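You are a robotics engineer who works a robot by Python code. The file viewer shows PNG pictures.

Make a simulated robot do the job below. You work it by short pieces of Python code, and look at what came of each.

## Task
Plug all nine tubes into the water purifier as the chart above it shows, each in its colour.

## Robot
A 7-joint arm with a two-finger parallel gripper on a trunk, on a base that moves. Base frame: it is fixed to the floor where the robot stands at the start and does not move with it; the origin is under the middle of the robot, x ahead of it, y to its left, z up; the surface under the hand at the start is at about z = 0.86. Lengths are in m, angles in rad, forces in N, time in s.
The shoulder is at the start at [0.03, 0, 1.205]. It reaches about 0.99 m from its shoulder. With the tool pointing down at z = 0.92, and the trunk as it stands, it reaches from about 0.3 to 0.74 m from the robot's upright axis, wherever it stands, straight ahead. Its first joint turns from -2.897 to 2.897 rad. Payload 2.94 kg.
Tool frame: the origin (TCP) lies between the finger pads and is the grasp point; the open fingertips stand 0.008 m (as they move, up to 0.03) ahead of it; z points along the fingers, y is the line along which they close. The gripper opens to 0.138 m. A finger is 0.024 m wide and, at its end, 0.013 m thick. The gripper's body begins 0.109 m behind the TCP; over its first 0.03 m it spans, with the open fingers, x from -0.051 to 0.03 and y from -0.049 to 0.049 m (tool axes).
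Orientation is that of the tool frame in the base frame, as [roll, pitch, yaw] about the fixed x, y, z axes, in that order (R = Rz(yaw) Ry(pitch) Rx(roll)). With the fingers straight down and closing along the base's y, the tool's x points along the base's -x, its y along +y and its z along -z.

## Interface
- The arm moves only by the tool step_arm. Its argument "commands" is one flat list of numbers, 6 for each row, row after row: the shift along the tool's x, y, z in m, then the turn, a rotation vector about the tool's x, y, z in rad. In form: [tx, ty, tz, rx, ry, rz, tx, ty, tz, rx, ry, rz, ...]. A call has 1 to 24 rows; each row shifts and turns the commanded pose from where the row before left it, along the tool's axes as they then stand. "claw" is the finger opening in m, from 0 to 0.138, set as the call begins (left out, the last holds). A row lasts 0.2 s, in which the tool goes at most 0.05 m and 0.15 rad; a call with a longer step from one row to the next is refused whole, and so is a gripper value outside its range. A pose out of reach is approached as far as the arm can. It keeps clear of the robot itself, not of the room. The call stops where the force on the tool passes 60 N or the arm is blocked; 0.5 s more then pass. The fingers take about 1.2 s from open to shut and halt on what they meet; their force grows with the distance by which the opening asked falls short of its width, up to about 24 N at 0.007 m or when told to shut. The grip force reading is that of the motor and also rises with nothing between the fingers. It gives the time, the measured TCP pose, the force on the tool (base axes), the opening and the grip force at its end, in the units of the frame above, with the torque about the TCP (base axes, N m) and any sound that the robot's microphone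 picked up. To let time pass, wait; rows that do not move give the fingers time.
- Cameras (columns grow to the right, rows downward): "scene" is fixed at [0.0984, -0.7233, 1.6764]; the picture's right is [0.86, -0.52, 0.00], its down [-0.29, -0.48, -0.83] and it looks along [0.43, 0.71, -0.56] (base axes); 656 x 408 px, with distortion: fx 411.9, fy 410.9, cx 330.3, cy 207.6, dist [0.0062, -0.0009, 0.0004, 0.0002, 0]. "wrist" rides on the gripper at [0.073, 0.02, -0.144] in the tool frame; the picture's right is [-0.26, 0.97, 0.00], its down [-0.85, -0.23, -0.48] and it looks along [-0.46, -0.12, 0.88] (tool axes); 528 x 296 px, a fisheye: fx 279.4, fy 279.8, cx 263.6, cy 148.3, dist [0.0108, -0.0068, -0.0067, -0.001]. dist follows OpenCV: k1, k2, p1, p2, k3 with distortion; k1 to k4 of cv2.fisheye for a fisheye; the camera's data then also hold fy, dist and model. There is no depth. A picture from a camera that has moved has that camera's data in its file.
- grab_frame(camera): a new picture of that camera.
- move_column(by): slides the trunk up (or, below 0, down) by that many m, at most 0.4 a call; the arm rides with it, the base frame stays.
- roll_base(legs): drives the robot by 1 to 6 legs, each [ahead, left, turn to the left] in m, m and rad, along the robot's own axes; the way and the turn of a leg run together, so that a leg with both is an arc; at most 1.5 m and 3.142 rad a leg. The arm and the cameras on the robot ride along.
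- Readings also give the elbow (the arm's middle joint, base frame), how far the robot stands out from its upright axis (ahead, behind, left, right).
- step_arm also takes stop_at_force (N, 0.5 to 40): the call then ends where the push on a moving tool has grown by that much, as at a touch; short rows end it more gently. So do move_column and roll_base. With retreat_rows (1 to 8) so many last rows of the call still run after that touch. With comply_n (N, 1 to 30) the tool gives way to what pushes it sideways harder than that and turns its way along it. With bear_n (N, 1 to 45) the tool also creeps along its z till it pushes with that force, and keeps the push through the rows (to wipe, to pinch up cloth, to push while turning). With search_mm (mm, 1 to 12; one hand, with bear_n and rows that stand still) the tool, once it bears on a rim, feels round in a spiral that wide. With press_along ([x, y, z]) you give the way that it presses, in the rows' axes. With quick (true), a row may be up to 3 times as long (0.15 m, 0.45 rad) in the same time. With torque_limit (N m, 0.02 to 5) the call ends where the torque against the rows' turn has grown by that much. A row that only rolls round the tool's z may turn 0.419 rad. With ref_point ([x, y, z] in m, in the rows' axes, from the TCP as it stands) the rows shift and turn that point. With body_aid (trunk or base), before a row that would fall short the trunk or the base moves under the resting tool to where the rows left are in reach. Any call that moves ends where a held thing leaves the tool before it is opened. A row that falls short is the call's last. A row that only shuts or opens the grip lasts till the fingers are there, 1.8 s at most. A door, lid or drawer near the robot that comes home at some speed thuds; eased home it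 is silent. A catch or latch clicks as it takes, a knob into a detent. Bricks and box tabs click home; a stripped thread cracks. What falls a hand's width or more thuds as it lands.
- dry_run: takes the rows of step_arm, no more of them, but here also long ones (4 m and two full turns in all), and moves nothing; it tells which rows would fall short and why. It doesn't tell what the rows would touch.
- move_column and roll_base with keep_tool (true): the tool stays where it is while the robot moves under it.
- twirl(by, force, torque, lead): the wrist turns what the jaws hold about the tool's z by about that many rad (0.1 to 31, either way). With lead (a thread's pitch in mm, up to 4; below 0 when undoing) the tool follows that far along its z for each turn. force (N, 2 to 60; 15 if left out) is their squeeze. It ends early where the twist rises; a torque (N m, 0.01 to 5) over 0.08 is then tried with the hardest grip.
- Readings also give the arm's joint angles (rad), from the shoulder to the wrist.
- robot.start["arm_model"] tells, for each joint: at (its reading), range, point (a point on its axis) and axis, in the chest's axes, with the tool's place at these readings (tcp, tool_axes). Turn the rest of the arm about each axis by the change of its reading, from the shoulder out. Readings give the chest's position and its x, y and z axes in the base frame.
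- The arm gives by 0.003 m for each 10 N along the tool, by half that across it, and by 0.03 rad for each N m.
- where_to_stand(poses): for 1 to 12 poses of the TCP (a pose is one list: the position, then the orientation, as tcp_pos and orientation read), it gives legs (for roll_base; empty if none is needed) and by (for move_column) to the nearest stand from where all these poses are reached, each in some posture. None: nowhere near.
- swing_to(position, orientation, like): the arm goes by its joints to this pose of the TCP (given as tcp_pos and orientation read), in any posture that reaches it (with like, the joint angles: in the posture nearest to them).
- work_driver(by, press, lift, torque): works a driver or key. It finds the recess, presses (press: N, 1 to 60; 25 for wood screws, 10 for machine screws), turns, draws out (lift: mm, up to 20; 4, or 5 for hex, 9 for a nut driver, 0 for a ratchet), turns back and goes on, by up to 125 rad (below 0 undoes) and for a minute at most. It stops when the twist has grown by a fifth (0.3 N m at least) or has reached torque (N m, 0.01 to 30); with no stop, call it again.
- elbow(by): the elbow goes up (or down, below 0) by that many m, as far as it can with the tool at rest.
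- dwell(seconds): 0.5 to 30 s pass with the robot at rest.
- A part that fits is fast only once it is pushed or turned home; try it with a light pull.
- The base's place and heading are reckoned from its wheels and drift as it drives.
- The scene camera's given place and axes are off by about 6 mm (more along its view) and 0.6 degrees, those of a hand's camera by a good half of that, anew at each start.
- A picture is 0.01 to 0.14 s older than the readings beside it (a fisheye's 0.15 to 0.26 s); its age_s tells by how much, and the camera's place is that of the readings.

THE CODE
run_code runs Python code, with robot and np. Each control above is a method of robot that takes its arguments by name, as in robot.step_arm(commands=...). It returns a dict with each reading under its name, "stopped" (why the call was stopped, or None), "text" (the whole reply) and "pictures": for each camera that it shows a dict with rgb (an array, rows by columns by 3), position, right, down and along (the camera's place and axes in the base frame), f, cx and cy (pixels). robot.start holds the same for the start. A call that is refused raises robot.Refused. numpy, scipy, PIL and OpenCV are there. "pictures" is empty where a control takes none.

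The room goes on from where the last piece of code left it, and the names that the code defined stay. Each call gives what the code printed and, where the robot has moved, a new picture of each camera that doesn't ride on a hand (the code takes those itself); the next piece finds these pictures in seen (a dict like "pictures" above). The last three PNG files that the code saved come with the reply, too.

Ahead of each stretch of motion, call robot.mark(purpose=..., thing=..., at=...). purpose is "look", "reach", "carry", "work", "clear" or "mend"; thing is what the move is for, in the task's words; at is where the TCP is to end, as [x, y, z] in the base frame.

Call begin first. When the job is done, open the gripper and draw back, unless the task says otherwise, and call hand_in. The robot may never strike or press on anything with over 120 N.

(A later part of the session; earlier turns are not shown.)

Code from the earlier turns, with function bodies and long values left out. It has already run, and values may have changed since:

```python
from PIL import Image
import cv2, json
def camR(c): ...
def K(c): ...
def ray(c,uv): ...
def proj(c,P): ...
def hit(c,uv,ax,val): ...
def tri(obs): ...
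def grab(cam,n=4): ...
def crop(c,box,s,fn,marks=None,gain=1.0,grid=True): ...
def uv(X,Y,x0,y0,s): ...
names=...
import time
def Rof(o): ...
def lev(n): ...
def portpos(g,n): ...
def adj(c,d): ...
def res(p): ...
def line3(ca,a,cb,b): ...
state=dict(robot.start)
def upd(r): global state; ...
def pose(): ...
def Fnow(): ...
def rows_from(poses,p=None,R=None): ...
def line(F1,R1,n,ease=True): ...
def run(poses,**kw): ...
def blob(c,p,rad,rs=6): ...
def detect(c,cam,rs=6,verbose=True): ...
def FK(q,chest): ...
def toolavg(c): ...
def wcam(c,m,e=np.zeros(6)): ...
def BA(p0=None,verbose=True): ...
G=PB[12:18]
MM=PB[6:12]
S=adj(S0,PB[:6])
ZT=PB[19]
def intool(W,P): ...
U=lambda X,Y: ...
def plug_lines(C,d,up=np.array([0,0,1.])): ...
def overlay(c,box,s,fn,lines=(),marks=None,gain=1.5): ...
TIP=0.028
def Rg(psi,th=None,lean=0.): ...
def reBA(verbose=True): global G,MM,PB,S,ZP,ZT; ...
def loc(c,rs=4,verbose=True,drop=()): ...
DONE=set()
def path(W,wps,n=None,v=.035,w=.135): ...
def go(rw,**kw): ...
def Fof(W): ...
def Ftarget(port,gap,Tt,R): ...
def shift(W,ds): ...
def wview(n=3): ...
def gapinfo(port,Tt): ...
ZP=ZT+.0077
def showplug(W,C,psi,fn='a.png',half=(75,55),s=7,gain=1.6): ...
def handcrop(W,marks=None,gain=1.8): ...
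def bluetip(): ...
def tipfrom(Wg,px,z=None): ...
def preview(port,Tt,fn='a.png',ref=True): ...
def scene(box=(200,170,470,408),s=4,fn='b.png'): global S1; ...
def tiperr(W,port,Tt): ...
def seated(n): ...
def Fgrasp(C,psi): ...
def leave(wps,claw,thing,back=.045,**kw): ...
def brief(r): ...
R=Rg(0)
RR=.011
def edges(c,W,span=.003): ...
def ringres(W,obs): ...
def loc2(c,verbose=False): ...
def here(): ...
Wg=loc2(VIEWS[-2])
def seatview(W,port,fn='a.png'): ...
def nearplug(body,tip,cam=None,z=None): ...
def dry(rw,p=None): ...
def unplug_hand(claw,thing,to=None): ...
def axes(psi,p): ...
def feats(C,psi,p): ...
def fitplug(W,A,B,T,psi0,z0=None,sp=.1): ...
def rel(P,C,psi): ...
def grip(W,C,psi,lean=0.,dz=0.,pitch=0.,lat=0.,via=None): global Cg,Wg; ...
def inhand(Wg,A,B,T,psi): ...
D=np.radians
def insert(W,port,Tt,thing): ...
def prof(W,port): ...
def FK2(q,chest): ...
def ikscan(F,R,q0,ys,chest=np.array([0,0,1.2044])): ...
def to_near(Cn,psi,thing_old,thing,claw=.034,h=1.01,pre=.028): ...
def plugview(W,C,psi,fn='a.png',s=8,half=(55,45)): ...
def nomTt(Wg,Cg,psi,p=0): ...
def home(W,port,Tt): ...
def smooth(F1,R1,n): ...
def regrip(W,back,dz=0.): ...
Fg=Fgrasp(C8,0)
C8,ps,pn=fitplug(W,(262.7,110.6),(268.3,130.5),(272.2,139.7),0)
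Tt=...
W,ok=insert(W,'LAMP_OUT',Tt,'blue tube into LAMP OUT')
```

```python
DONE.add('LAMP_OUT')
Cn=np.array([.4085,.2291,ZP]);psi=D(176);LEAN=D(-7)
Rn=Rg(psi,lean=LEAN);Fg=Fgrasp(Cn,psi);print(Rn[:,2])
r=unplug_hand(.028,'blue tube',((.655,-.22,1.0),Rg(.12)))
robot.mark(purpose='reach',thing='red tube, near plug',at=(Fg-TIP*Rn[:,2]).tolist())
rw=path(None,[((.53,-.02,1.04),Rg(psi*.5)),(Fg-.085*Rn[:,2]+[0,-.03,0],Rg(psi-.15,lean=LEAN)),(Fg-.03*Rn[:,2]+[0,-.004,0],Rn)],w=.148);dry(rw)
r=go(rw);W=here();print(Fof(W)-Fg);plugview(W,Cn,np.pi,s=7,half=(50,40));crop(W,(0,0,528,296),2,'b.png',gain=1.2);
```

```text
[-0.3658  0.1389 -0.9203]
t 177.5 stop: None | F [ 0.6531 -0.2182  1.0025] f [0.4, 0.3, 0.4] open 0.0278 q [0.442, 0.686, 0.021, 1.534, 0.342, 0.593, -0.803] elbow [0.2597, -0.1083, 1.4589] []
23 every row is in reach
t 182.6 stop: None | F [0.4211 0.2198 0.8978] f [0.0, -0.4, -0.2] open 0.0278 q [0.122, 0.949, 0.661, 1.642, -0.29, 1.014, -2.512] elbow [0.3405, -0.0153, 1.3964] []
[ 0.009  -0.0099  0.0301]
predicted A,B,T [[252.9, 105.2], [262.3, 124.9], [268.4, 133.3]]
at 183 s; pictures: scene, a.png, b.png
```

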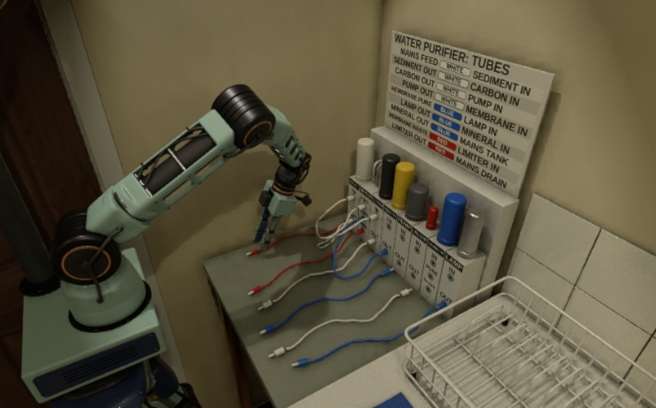

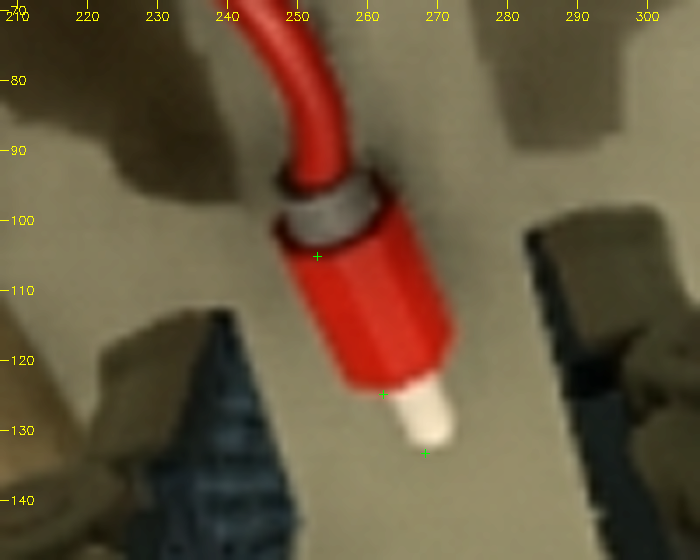

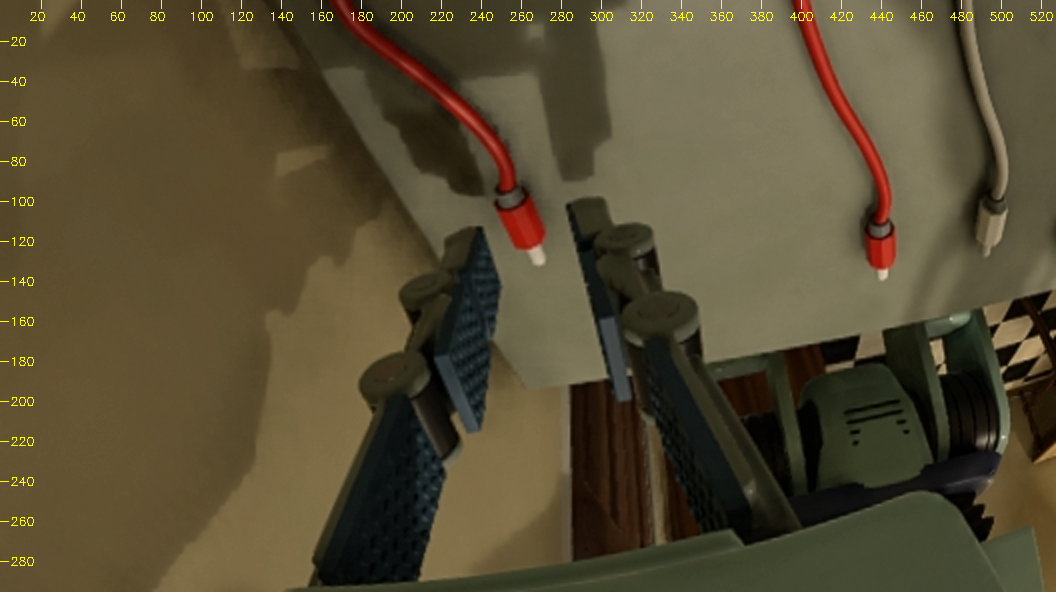

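```python
print('table edge',hit(W,[(165,43),(205,106),(262,192)],2,ZT))
Cn,psn,pn=fitplug(W,(255.5,104.3),(264.2,123.8),(269.8,132.5),np.pi)
psg=psn-D(3)
ok=grip(W,Cn,psg,lean=LEAN,dz=.0003)
if ok:
    Tt=nomTt(Wg,Cg,psg);Ft=Ftarget('WASTE',.009,Tt,R)
    robot.mark(purpose='carry',thing='red tube to MEMBRANE WASTE',at=(Ft-TIP*R[:,2]).tolist())
    Rl=Rg(psg,lean=LEAN)
    rw=path(Wg,[((.395,.225,.90),Rl),((.325,.215,.97),Rl),((.315,.205,1.10),Rl),((.33,.19,1.22),Rg(D(170))),((.34,.18,1.29),Rg(D(168)))],v=.028);dry(rw)
    r=go(rw);Wt=here();Image.fromarray(cv2.resize(np.hstack([handcrop(Wg,proj(Wg,Wg['tcp']+Wg['Rt']@Tt),1.4),handcrop(Wt,None,1.4)]),None,fx=.7,fy=.7)).save('a.png')
```

```text
table edge [[0.4825 0.2722 0.864 ]
 [0.4182 0.272  0.864 ]
 [0.2702 0.2715 0.864 ]]
plug [0.4091 0.2271 0.8718] psi 178.8 pitch -0.5 res [-0.  -0.1  0.   0.2 -0.  -0.1 -0. ]
down stopped in row 6: the force on the tool changed by as much as was asked; the commanded pose now lies on the row's line, as far along as the tool got [0.1, -0.2, 1.2] [0.0007 0.0003 0.0006]
gripped 0.015 [0.4, -1.1, 0.1] F-Fg [ 0.0006 -0.0005 -0.0001] (0, 0)
18 every row is in reach
t 189.2 stop: None | F [0.3394 0.1817 1.2929] f [0.2, -0.2, 0.1] open 0.015 q [0.4, 0.271, 0.967, 1.442, 0.044, 1.817, -2.347] elbow [0.145, -0.0193, 1.5472] []
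at 191 s; pictures: scene, a.png
```

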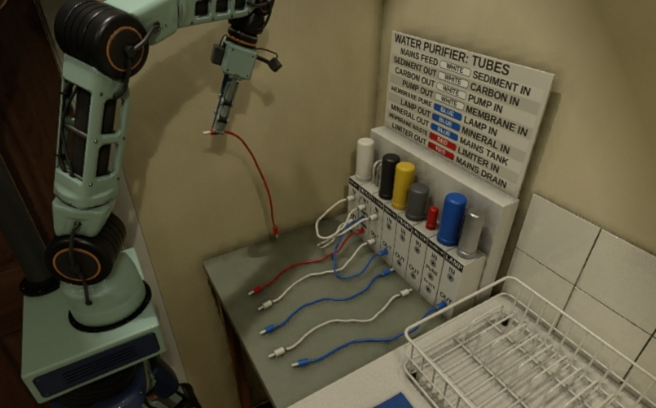

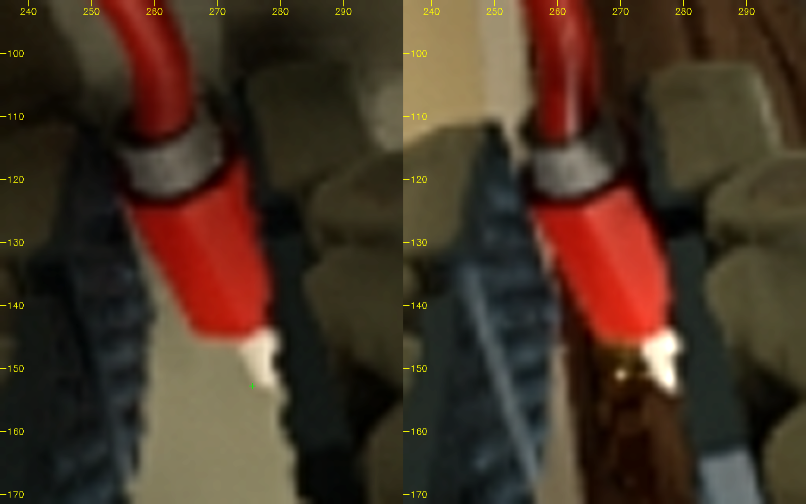

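```python
def ax2F(a,ps,z): return (a[0]+.115*np.cos(ps),a[1]+.115*np.sin(ps),z)
wps=[(ax2F((.465,.085),D(126),1.285),Rg(D(126))),(ax2F((.46,-.03),D(84),1.285),Rg(D(84))),(ax2F((.425,-.155),D(42),1.285),Rg(D(42))),(ax2F((.365,-.258),0,1.285),R)]
rw=path(None,wps,w=.14);dry(rw)
r=go(rw);time.sleep(3)
ims=[]
for i in range(4):
    c=robot.grab_frame(camera='scene')['pictures']['scene'];ims.append(crop(c,(260,290,360,408),2.5,None,gain=1.3));time.sleep(.15)
Image.fromarray(np.hstack(ims)).save('a.png')
```

```text
23 every row is in reach
t 197.6 stop: None | F [ 0.4789 -0.2573  1.2824] f [0.2, 0.9, 0.3] open 0.015 q [0.845, 0.11, 0.216, 1.559, 0.215, 1.173, -0.682] elbow [0.0857, -0.0492, 1.5553] []
at 201 s; pictures: scene, a.png
```

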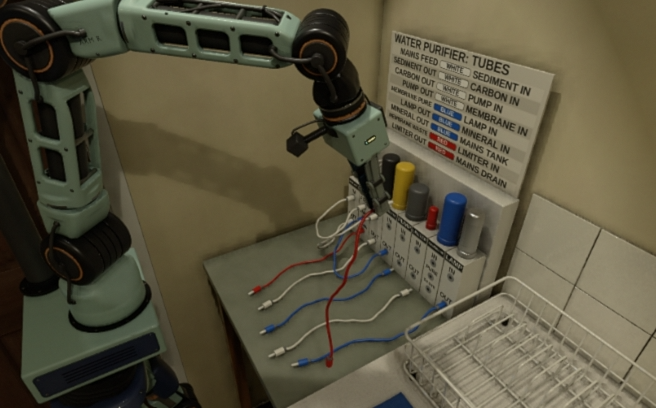

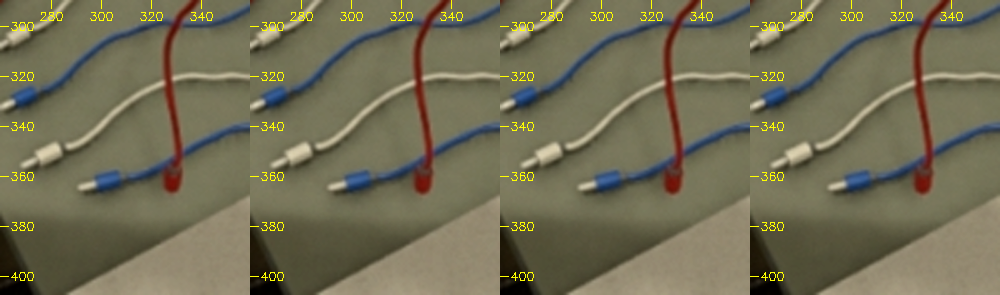

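```python
H=np.array([hit(S,[(328.6,362)],2,z)[0] for z in(.945,.96)]);print(H)
dy=max(0,-.268-H[:,1].mean());print(dy)
Ry=Rg(D(-5));Tt2=Tt+[0,.0028,0];Ft=Ftarget('WASTE',.009,Tt2,Ry)
r=go(path(None,[((.48,-.257+dy,1.235),R),((.495,-.255+dy,1.195),R),((.565,-.24,1.125),R),((.635,-.21,1.03),Ry),((.678,-.185,.94),Ry),(Ft,Ry)],v=.028))
W=preview('WASTE',Tt2);scene((250,260,450,408),4)
```

```text
[[ 0.3766 -0.2663  0.945 ]
 [ 0.371  -0.2756  0.96  ]]
0.0029537360834921422
t 205.1 stop: None | F [ 0.688  -0.1825  0.8979] f [-1.1, 0.0, 0.1] open 0.015 q [0.393, 0.908, 0.134, 1.457, -0.042, 0.412, -0.213] elbow [0.3121, -0.1125, 1.4016] []
tip-port [-0.0085 -0.0011  0.0002] 4 ports; tool dev [-0.0023  0.0055 -0.082 ]
at 205 s; pictures: scene, a.png, b.png
```

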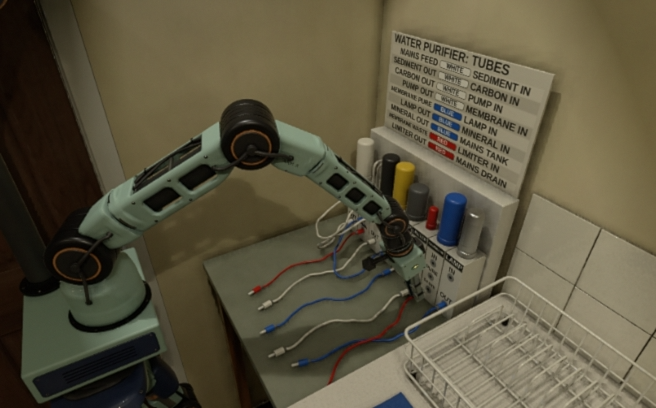

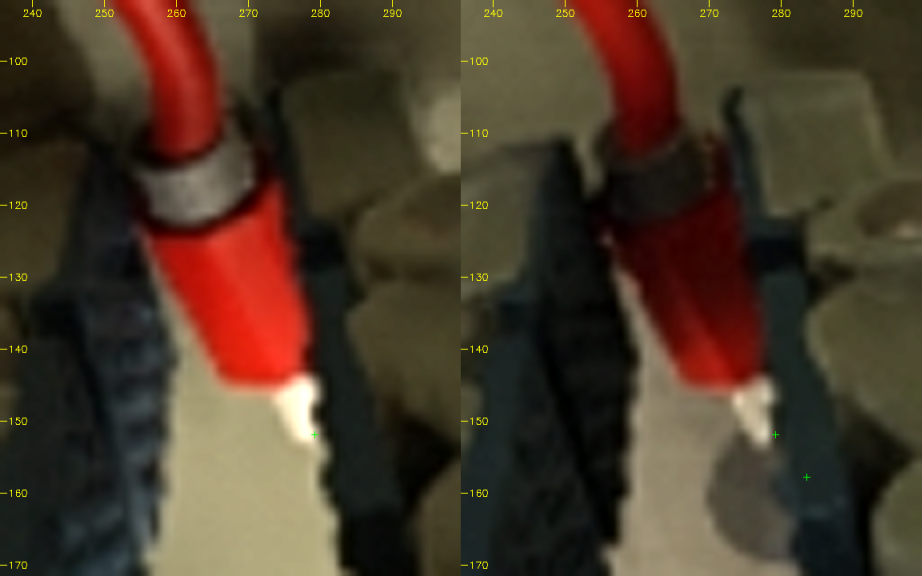

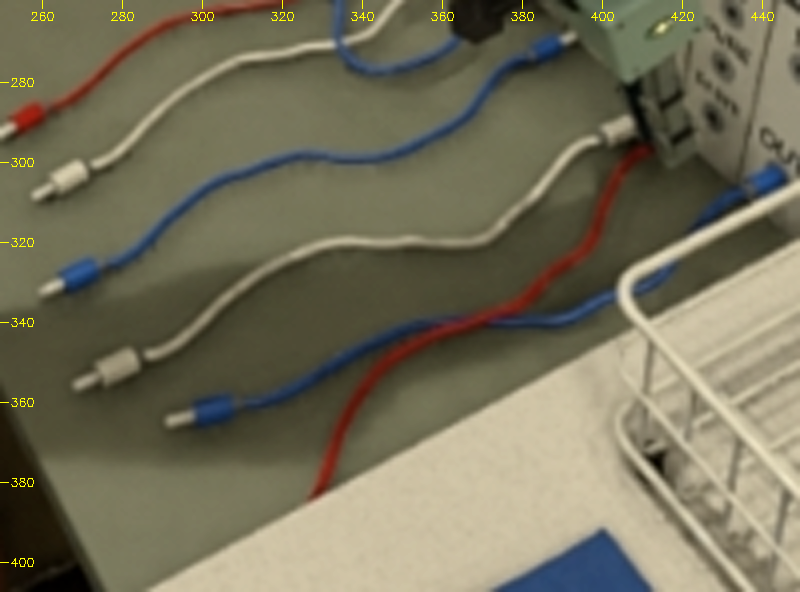

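```python
Tt2=Tt+[0,.0031,0]
W,ok=insert(W,'WASTE',Tt2,'red tube into MEMBRANE WASTE');seatview(W,'WASTE');print(ok);scene((250,260,450,408),4)
```

```text
start [-0.0085 -0.0008 -0.    ]
entered [ 0.0036  0.0002 -0.0005] [-6.5, 0.3, 1.6] None []
pushed [ 0.0183  0.0012 -0.0011] F [ 0.7158 -0.1809  0.898 ] [-16.8, 1.2, 3.0] None []
False
at 208 s; pictures: scene, a.png, b.png
```

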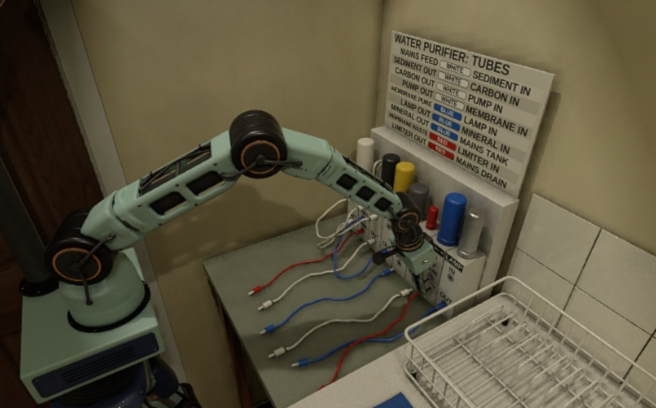

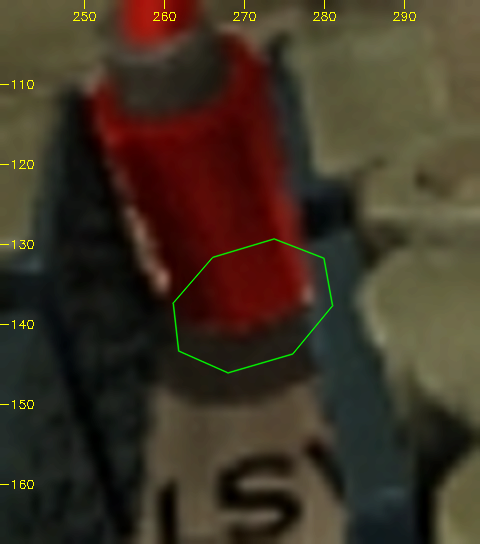

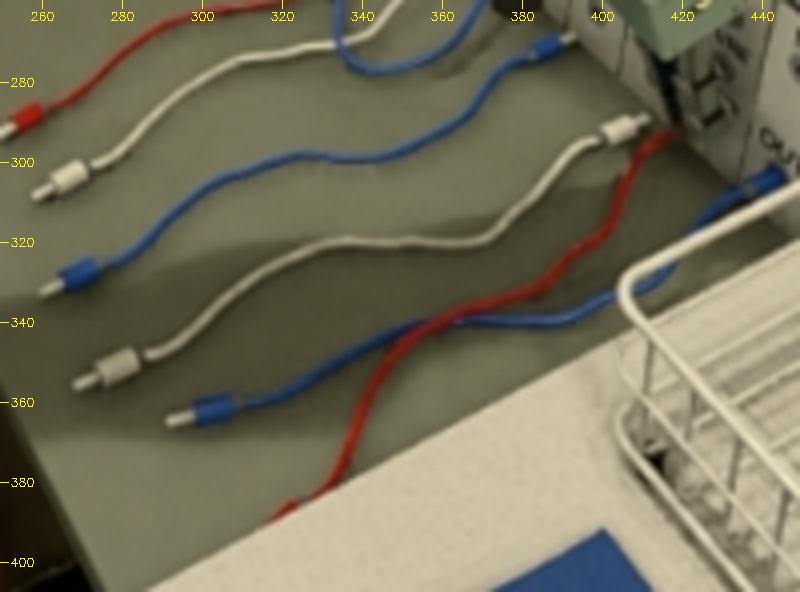

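```python
def regrip_push(W,port,gap,thing):
    P=portpos(G,port);Fn=np.array([P[0]-.015-gap,P[1],P[2]-.0058])
    robot.mark(purpose='mend',thing=thing,at=(Fn+[gap,0,0]-TIP*R[:,2]).tolist())
    rw=np.vstack([shift(W,[(state['contact_force'][0]/1750,0,0)]),np.zeros(6),rows_from([(Fn-TIP*R[:,2],R)],W['tcp'],W['Rt'])])
    upd(robot.step_arm(commands=rw.ravel().tolist(),claw=.021))
    r=upd(robot.step_arm(commands=[0]*6,claw=0.0));W=here();print('regripped',Fof(W)-Fn,r['opening'],r['contact_force']);a=seatview(W,port,None)
    L=gap+.0115;r=upd(robot.step_arm(commands=shift(W,[(L/4,0,.0004)]+[(L/4,0,0)]*3).ravel().tolist(),stop_at_force=25));brief(r)
    W=here();print(Fof(W));Image.fromarray(np.hstack([a,seatview(W,port,None)])).save('a.png');return W
W=regrip_push(W,'WASTE',.0045,'red tube into MEMBRANE WASTE')
```

```text
regripped [ 0.0005 -0.0007 -0.0003] 0.015 [0.0, 1.0, -0.3]
t 210.5 stop: None | F [ 0.7142 -0.1827  0.8978] f [-19.7, 3.1, 3.3] open 0.0148 q [0.417, 0.979, 0.182, 1.328, -0.054, 0.476, -0.295] elbow [0.3261, -0.1211, 1.3789] ['heard: snap']
[ 0.7144 -0.1819  0.8963]
at 211 s; pictures: scene, a.png
```

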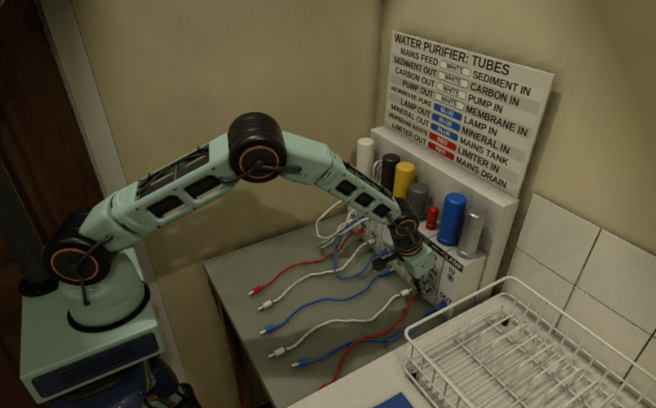

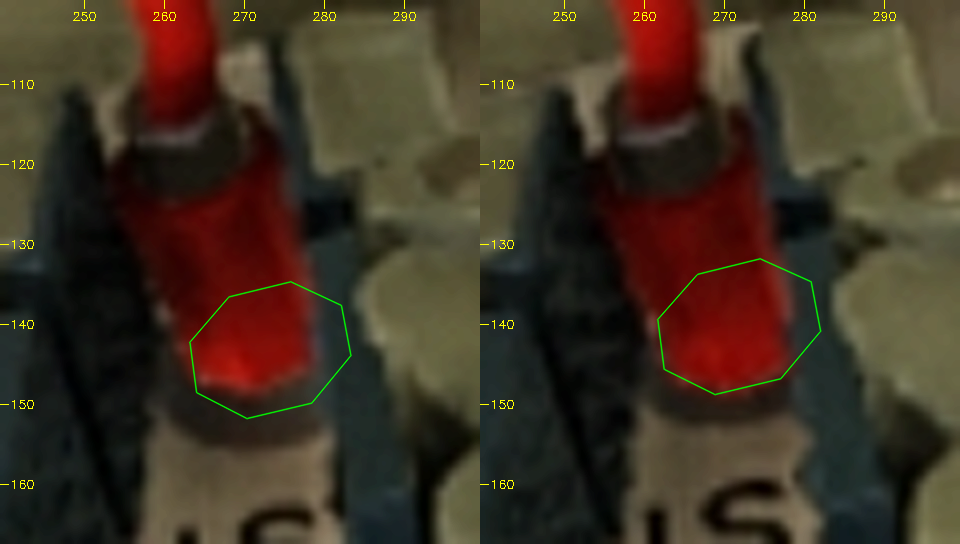

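```python
DONE.add('WASTE')
C6=np.array([.697,-.048,ZP]);Fg=Fgrasp(C6,0)
r=leave([(Fg+[-.014,-.035,.07],R),(Fg-.024*R[:,2]+[0,-.002,0],R)],.027,'blue tube, far plug')
W=here();print(Fof(W)-Fg,W['nobs']);plugview(W,C6,0,s=6,half=(90,55))
```

```text
t 213.0 stop: None | F [ 0.6843 -0.0499  0.8904] f [0.1, -0.4, 0.1] open 0.0271 q [0.147, 0.853, 0.077, 1.616, -0.045, 0.271, -0.068] elbow [0.323, -0.0399, 1.4162] []
[-0.0076 -0.0013  0.0221] (2, 190)
predicted A,B,T [[265.0, 108.4], [271.9, 128.7], [275.5, 137.4]]
at 213 s; pictures: scene, a.png
```

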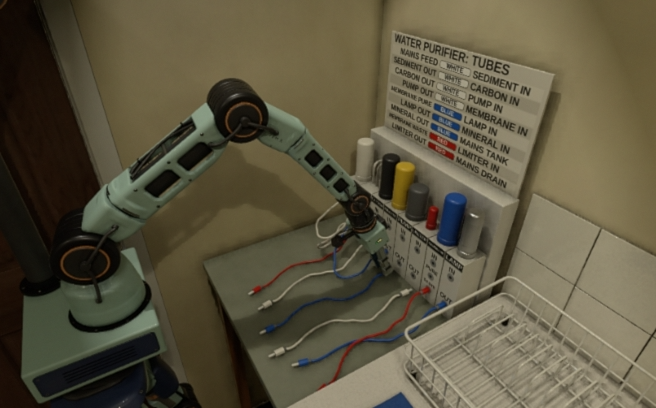

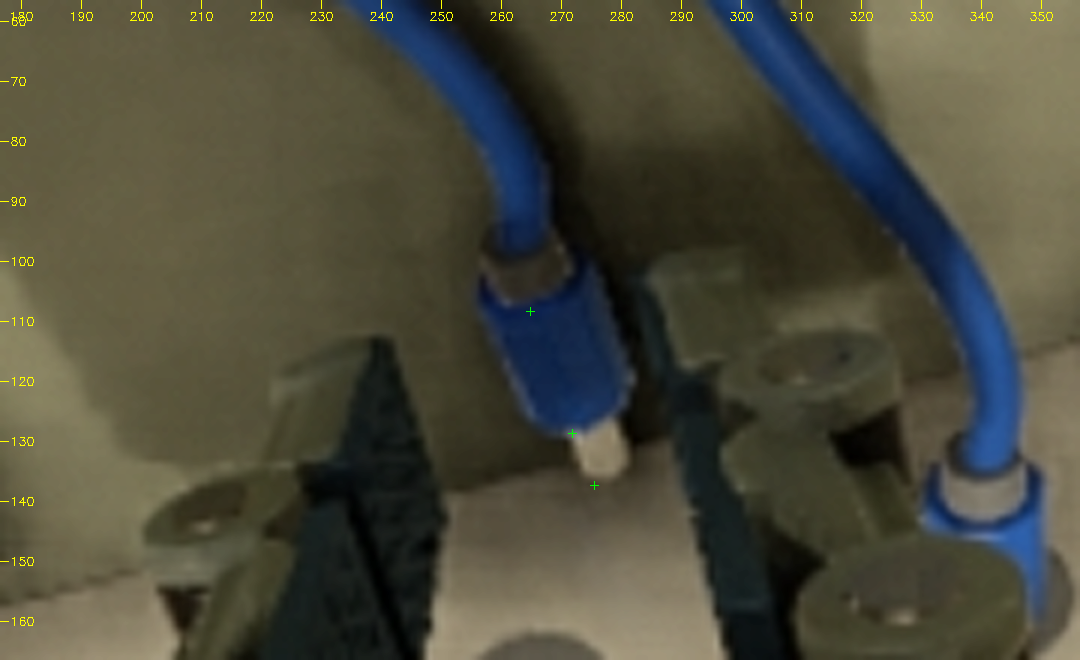

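```python
C6,ps,pn=fitplug(W,(266.5,107.8),(273.5,128),(277.7,136.3),0)
ok=grip(W,C6,0,dz=-.001)
if ok:
    Tt=nomTt(Wg,Cg,0);Ft=Ftarget('PURE',.008,Tt,R)
    robot.mark(purpose='carry',thing='blue tube to MEMBRANE PURE',at=(Ft-TIP*R[:,2]).tolist())
    r=go(path(Wg,[(Fof(Wg)+[-.01,-.008,.04],R),((.668,-.095,.975),R),((.675,-.16,.97),R),(Ft,R)],v=.025))
    W=preview('PURE',Tt);scene((250,260,450,408),4)
```

```text
plug [ 0.6965 -0.0467  0.8718] psi 1.0 pitch -0.6 res [-0.1  0.   0.2 -0.1 -0.2  0.1 -0. ]
down None [0.1, -0.4, 0.0] [-0.0011  0.0003  0.0022]
gripped 0.0148 [-0.6, 0.4, 0.2] F-Fg [-0.0001 -0.0009  0.0004] (3, 187)
t 218.1 stop: None | F [ 0.6909 -0.1801  0.9414] f [0.3, 0.4, 0.3] open 0.0148 q [0.442, 0.843, 0.185, 1.447, -0.014, 0.496, -0.33] elbow [0.2967, -0.1185, 1.4215] []
tip-port [-0.0071  0.0002 -0.0014] 6 ports; tool dev [ 0.0047 -0.0006 -0.0004]
at 222 s; pictures: scene, a.png, b.png
```

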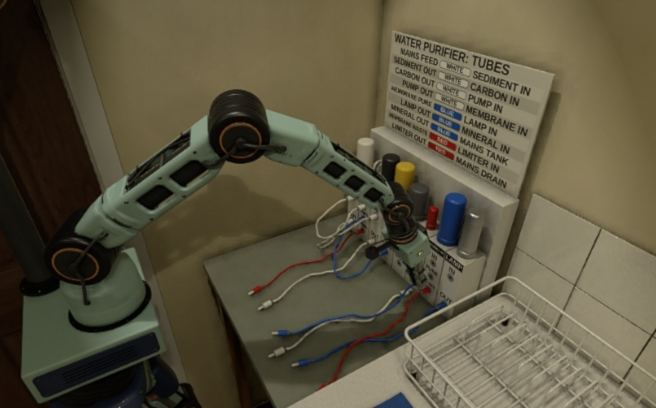

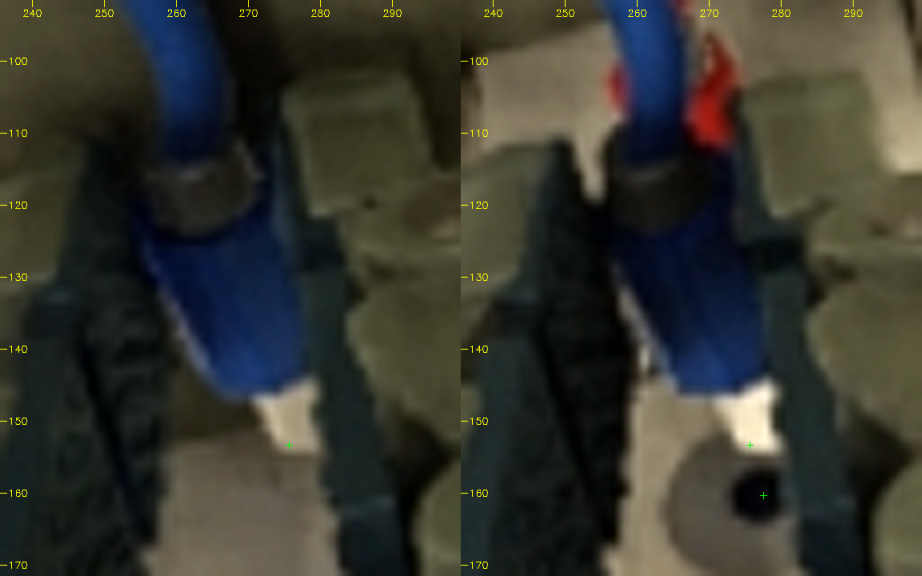

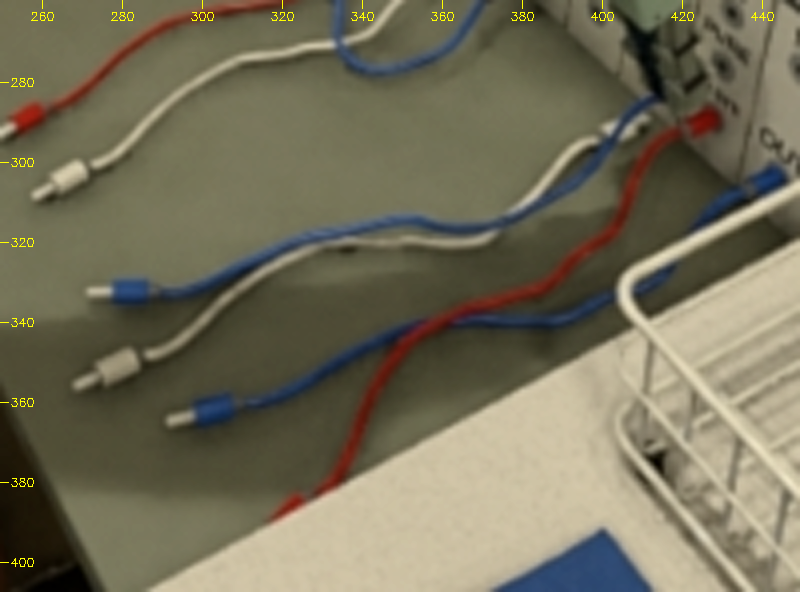

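```python
Tt=tipfrom(Wg,(276.3,154.6));Tt[1]=.0005
W,ok=insert(W,'PURE',Tt,'blue tube into MEMBRANE PURE');seatview(W,'PURE');print(ok)
```

```text
Tt [-0.0305  0.0005  0.0348]
start [-0.008   0.0007 -0.0016]
centred [-0.0046 -0.      0.0005]
entered [ 0.0063 -0.0008  0.0014] [-3.1, -0.4, -0.5] None []
pushed [ 0.0175  0.0001 -0.0019] F [ 0.7165 -0.1817  0.9412] [-17.0, 2.2, 0.3] None ['heard: snap']
True
at 226 s; pictures: scene, a.png
```

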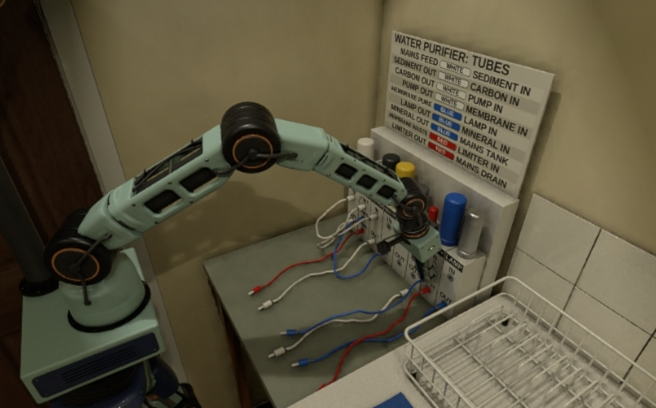

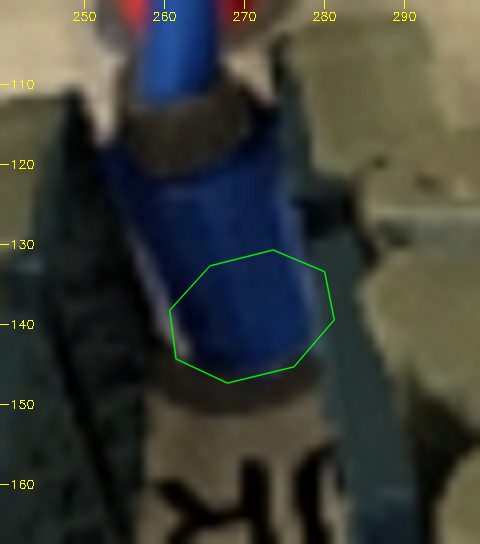

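```python
DONE.add('PURE')
C7=np.array([.6895,-.1375,ZP]);Fg=Fgrasp(C7,0)
r=leave([(Fg+[-.022,.0,.095],R),(Fg-.026*R[:,2]+[0,.001,0],R)],.028,'white tube, far plug',back=.035)
W=here();print(Fof(W)-Fg,W['nobs']);plugview(W,C7,0,s=6,half=(90,55))
```

```text
t 227.9 stop: None | F [ 0.6751 -0.1358  0.8916] f [0.4, -0.1, -0.3] open 0.0281 q [0.351, 0.86, 0.143, 1.597, -0.024, 0.295, -0.258] elbow [0.3104, -0.0978, 1.4161] []
[-0.0118  0.0006  0.0299] (3, 236)
predicted A,B,T [[263.0, 105.7], [269.8, 125.5], [273.4, 134.0]]
at 228 s; pictures: scene, a.png
```

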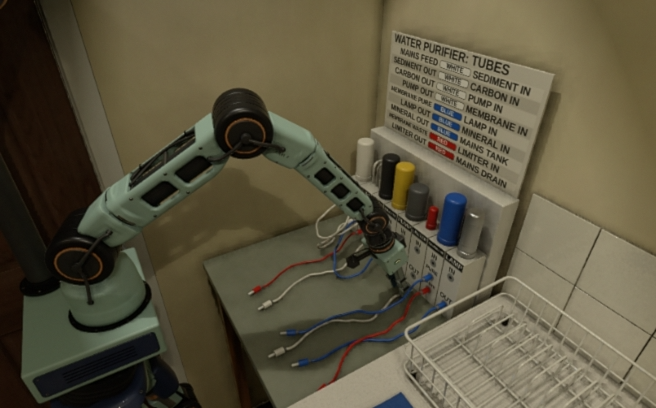

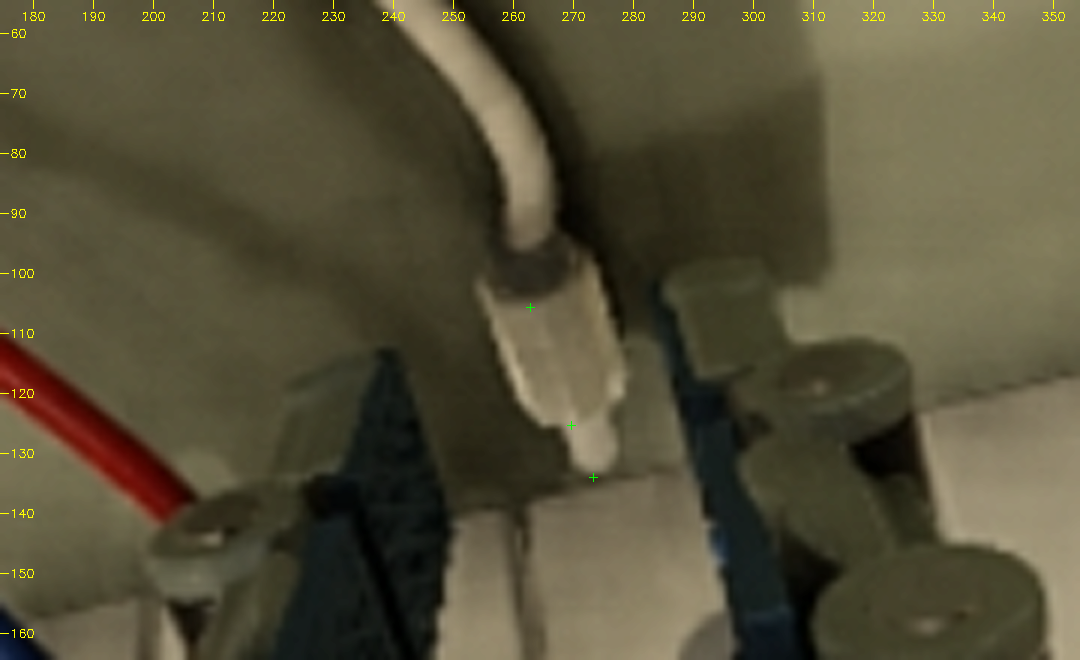

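```python
c=W['view'];print(c['e'],c['ports'],c['avg'][0],c['tcp']);rr,ds=ringres(W,c['obs'])
import collections
for n in names:
    k=[i for i,o in enumerate(c['obs']) if o[0]==n]
    if k: print(n,len(k),np.abs(rr[k]).mean().round(5))
Wn=wcam(c,MM)
overlay(W,(0,90,528,296),3,'a.png',[portpos(G,n)+RR*np.c_[np.zeros(25),np.cos(np.arange(25)*np.pi/12),np.sin(np.arange(25)*np.pi/12)] for n in names],marks=proj(Wn,[portpos(G,n) for n in names]));
```

```text
[-0.0012 -0.0007  0.0056  0.0005  0.0006  0.0001] {'MIN_IN': array([479.259 , 228.0553]), 'PUMP_IN': array([408.0033, 254.0457]), 'PUMP_OUT': array([370.961 , 149.0948])} [ 0.6639 -0.1361  0.9173] [ 0.664  -0.1356  0.9173]
CARB_IN 2 7e-05
MIN_IN 63 0.00013
MIN_OUT 4 3e-05
PUMP_IN 41 8e-05
PUMP_OUT 62 9e-05
LIM_IN 14 4e-05
LIM_OUT 25 0.00014
MEM_IN 15 0.00012
PURE 7 0.0001
LAMP_OUT 3 0.00013
at 228 s; pictures: a.png
```

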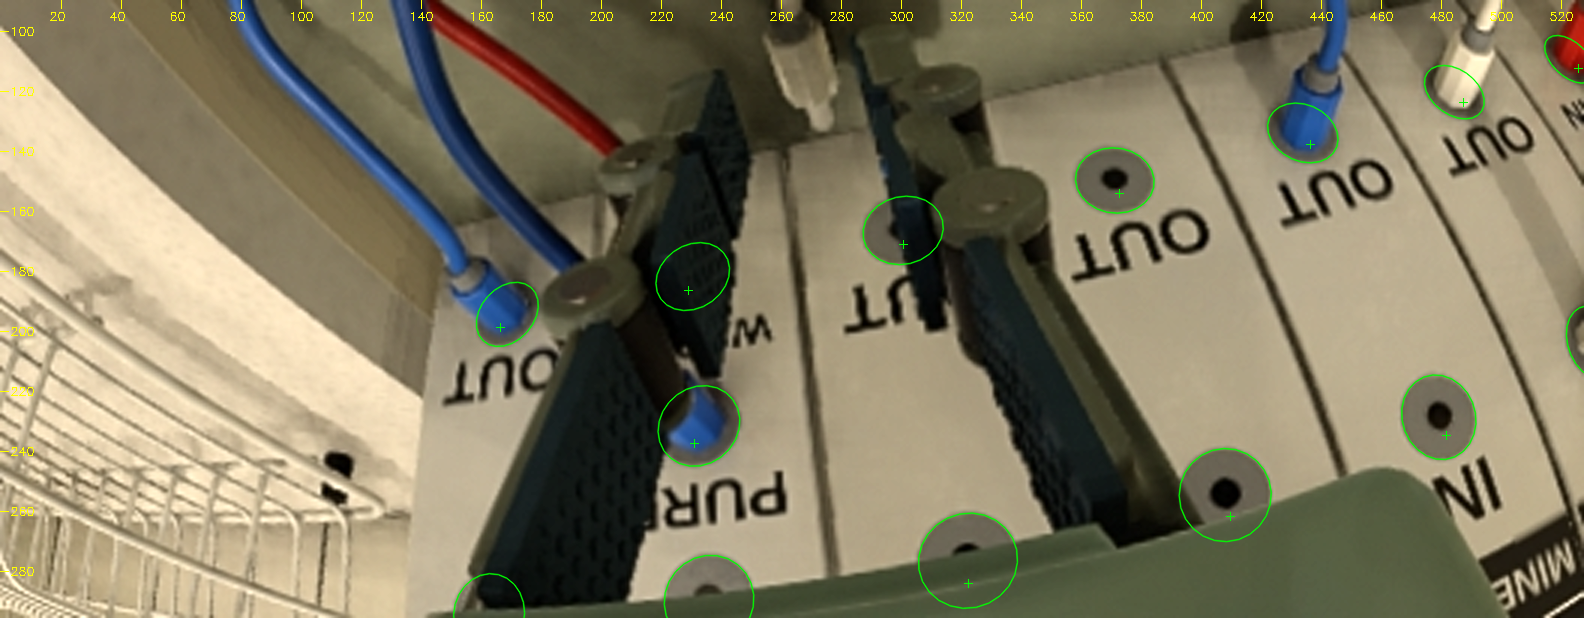

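```python
C7,ps,pn=fitplug(W,(264.0,105),(270.5,125),(274.0,133.4),0)
time.sleep(.5)
r=robot.grab_frame(camera='wrist');print(r['pictures']['wrist']['age_s'],r['pictures']['wrist']['position'],c['position'])
W2_=here();print(W2_['view']['e'],Fof(W2_))
```

```text
plug [ 0.689  -0.1367  0.8717] psi -0.5 pitch -0.2 res [-0.   0.   0.  -0.1 -0.   0.1 -0. ]
0.197 [ 0.5407 -0.1166  1.0223] [ 0.5407 -0.1166  1.0223]
[-0.0012 -0.0007  0.0056  0.0005  0.0005  0.0002] [ 0.6737 -0.1369  0.8971]
at 228 s; pictures: none, as the robot has not moved
```

```python
_path=path
def path(W,wps,settle=True,**kw):
    rw=_path(W,wps,**kw)
    return np.vstack([rw,np.zeros(6)]) if settle and len(rw)!=24 else rw
Wn=wcam(c,MM,np.array([0,-.0005,0,0,0,0]))
ok=grip(Wn,C7,0,dz=-.001)
if ok:
    Tt=nomTt(Wg,Cg,0);Ft=Ftarget('PUMP_OUT',.007,Tt,R)
    robot.mark(purpose='carry',thing='white tube to PUMP OUT',at=(Ft-TIP*R[:,2]).tolist())
    r=go(path(Wg,[(Fof(Wg)+[-.002,.018,.026],R),(Ft,R)],v=.018))
    W=preview('PUMP_OUT',Tt)
```

```text
down None [-0.1, -1.1, 0.2] [ 0.0023 -0.0002  0.0002]
gripped 0.0149 [0.1, -0.5, 0.3] F-Fg [ 0.0027 -0.0002  0.0001] (2, 151)
t 232.1 stop: None | F [ 0.6923 -0.0607  0.8968] f [-0.1, 0.8, 0.0] open 0.0149 q [0.162, 0.862, 0.073, 1.553, -0.01, 0.346, -0.117] elbow [0.3236, -0.0454, 1.4134] []
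tip-port [-0.0078 -0.0015  0.0002] 1 ports; tool dev [ 0.004   0.0002 -0.0014]
at 232 s; pictures: scene, a.png
```

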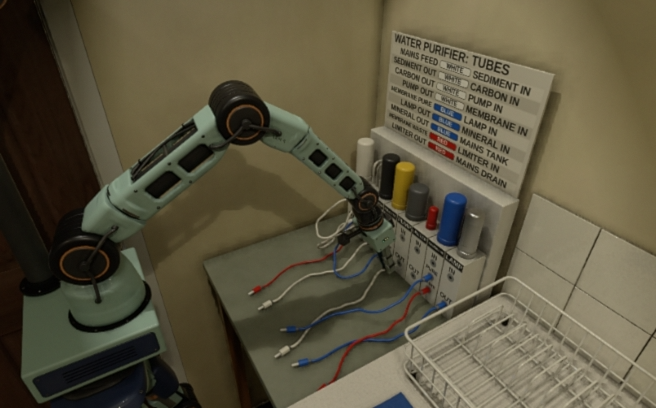

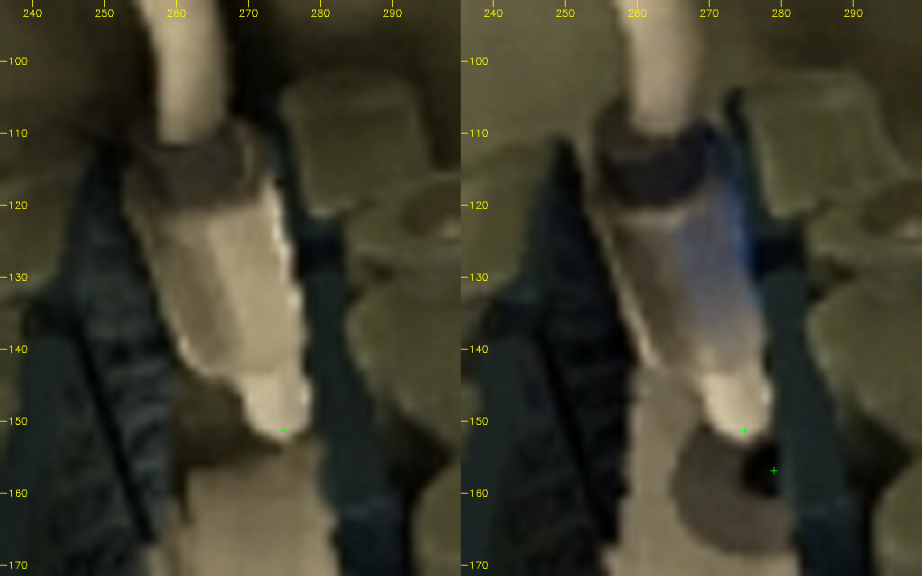

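```python
def stepz(W,ds,**kw): return upd(robot.step_arm(commands=np.vstack([shift(W,ds),np.zeros(6)]).ravel().tolist(),**kw))
def insert(W,port,Tt,thing):
    robot.mark(purpose='work',thing=thing,at=(portpos(G,port)+[.0165,0,0]-W['Rt']@Tt).tolist())
    e=tiperr(W,port,Tt);print('start',e)
    for it in range(2):
        if np.hypot(e[1],e[2])<(.0011 if it==0 else .0014): break
        adv=max(0,min(.004,-e[0]-.003));d=np.array([adv,-e[1],-e[2]])
        stepz(W,[d*.6,d*.4]);W=here();e=tiperr(W,port,Tt);print('centred',e)
    L=-e[0]+.008
    r=upd(robot.step_arm(commands=shift(W,[(L/4,-.7*e[1],-.7*e[2]+.0003)]+[(L/4,0,0)]*3).ravel().tolist(),stop_at_force=11))
    W=here();e=tiperr(W,port,Tt);print('entered',e,r['contact_force'],r['stopped'],[l for l in r['text'].split('\n') if 'heard' in l])
    if e[0]<.0022: return W,False
    return home(W,port,Tt)
Tt=tipfrom(Wg,(274.6,152.8));Tt[1]=-.0002
W,ok=insert(W,'PUMP_OUT',Tt,'white tube into PUMP OUT');seatview(W,'PUMP_OUT');print(ok);scene((235,215,450,408),5)
```

```text
Tt [-0.028  -0.0003  0.0336]
start [-0.0088 -0.0017  0.    ]
centred [-0.0055  0.0006 -0.0004]
entered [ 0.0054 -0.0002 -0.0001] [-4.7, -1.8, 0.8] None []
pushed [ 0.0159 -0.0003 -0.0015] F [ 0.7177 -0.0613  0.8962] [-23.9, -2.4, 3.7] None ['heard: snap']
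True
at 235 s; pictures: scene, a.png, b.png
```

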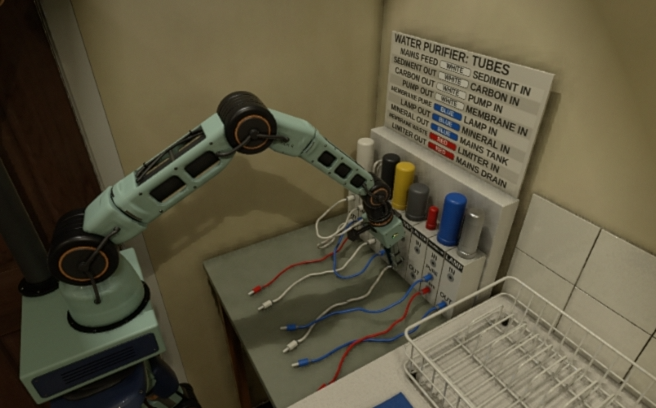

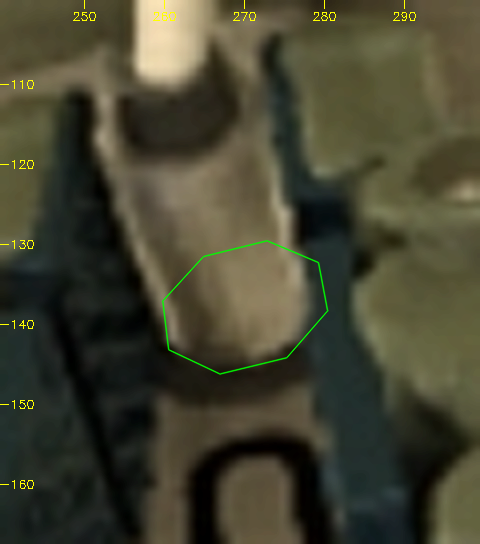

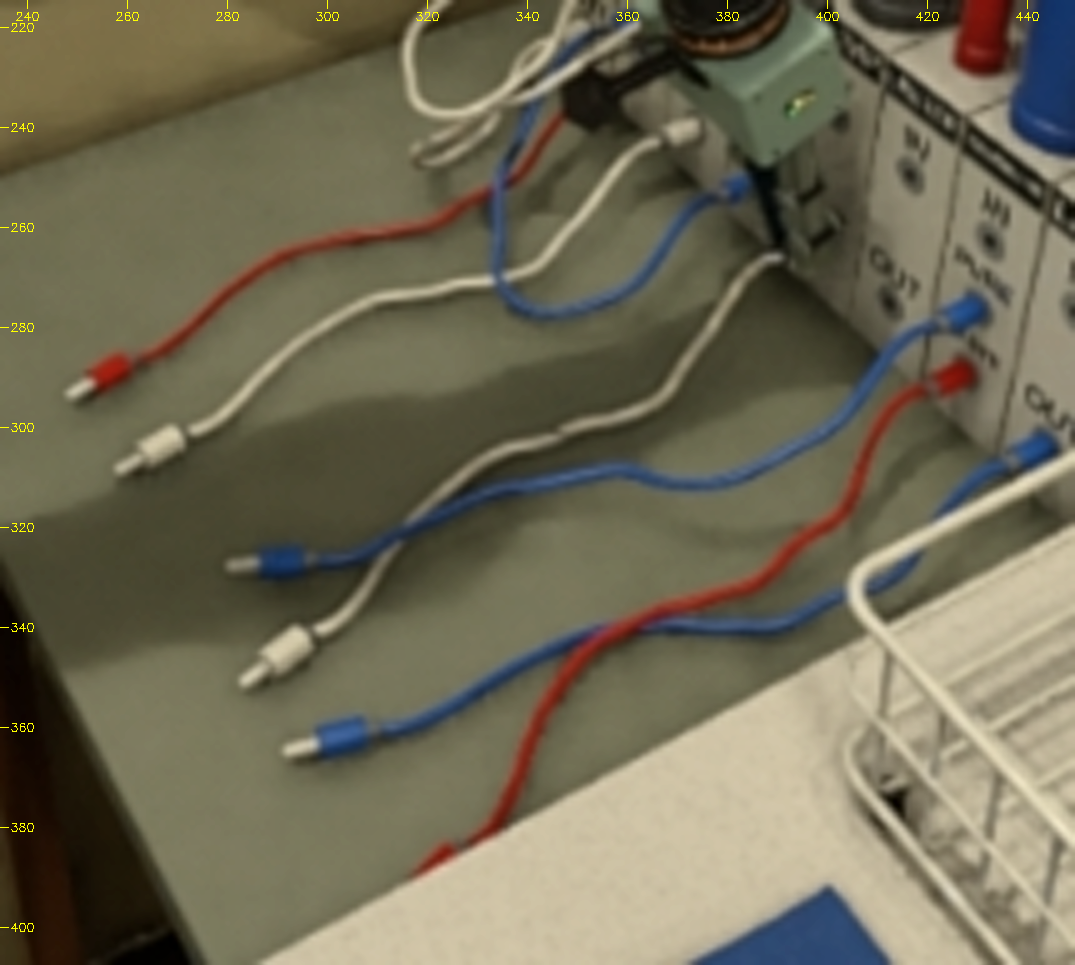

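```python
W=regrip_push(W,'PUMP_OUT',.0013,'white tube into PUMP OUT')
Cn,psi=nearplug((256.3,289),(247.6,293.8))
for ps in(-172,-160):
    print(ps);ikscan(Fgrasp(Cn,D(ps)),Rg(D(ps)),[-.3,.7,0,1.9,0,.8,3.0],[.08,.12,.16,.20])
```

```text
regripped [-0.0006  0.0004  0.0014] 0.0152 [-0.3, -2.9, -0.4]
t 238.3 stop: None | F [ 0.7164 -0.0615  0.8949] f [-14.6, -2.6, 0.5] open 0.0152 q [0.138, 0.916, 0.054, 1.445, -0.014, 0.394, -0.099] elbow [0.3314, -0.0402, 1.3947] []
[ 0.7153 -0.0612  0.896 ]
[0.3524 0.0756 0.8717] [0.3255 0.0708 0.8717] -169.75555412971323 0.02734427386528206
-172
0.08 [-0.32  0.74 -0.14  1.96  0.16  0.83  3.07] err 0.0 wrist [0.468 0.092 1.145]
0.12 [-0.49  0.77 -0.35  1.96  0.35  0.86  2.91] err 0.0 wrist [0.468 0.092 1.145]
0.16 [-0.66  0.83 -0.55  1.96  0.53  0.92  2.76] err 0.0 wrist [0.468 0.092 1.145]
0.2 [-0.8   0.91 -0.74  1.96  0.7   1.    2.61] err 0.0 wrist [0.468 0.092 1.145]
-160
0.08 [-0.31  0.74 -0.06  1.97  0.01  0.82  3.04] err 0.0 wrist [0.462 0.115 1.145]
0.12 [-0.49  0.76 -0.28  1.97  0.21  0.83  2.87] err 0.0 wrist [0.462 0.115 1.145]
0.16 [-0.66  0.81 -0.49  1.97  0.4   0.87  2.7 ] err 0.0 wrist [0.462 0.115 1.145]
0.2 [-0.81  0.89 -0.69  1.97  0.59  0.94  2.55] err 0.0 wrist [0.462 0.115 1.145]
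at 238 s; pictures: scene, a.png
```

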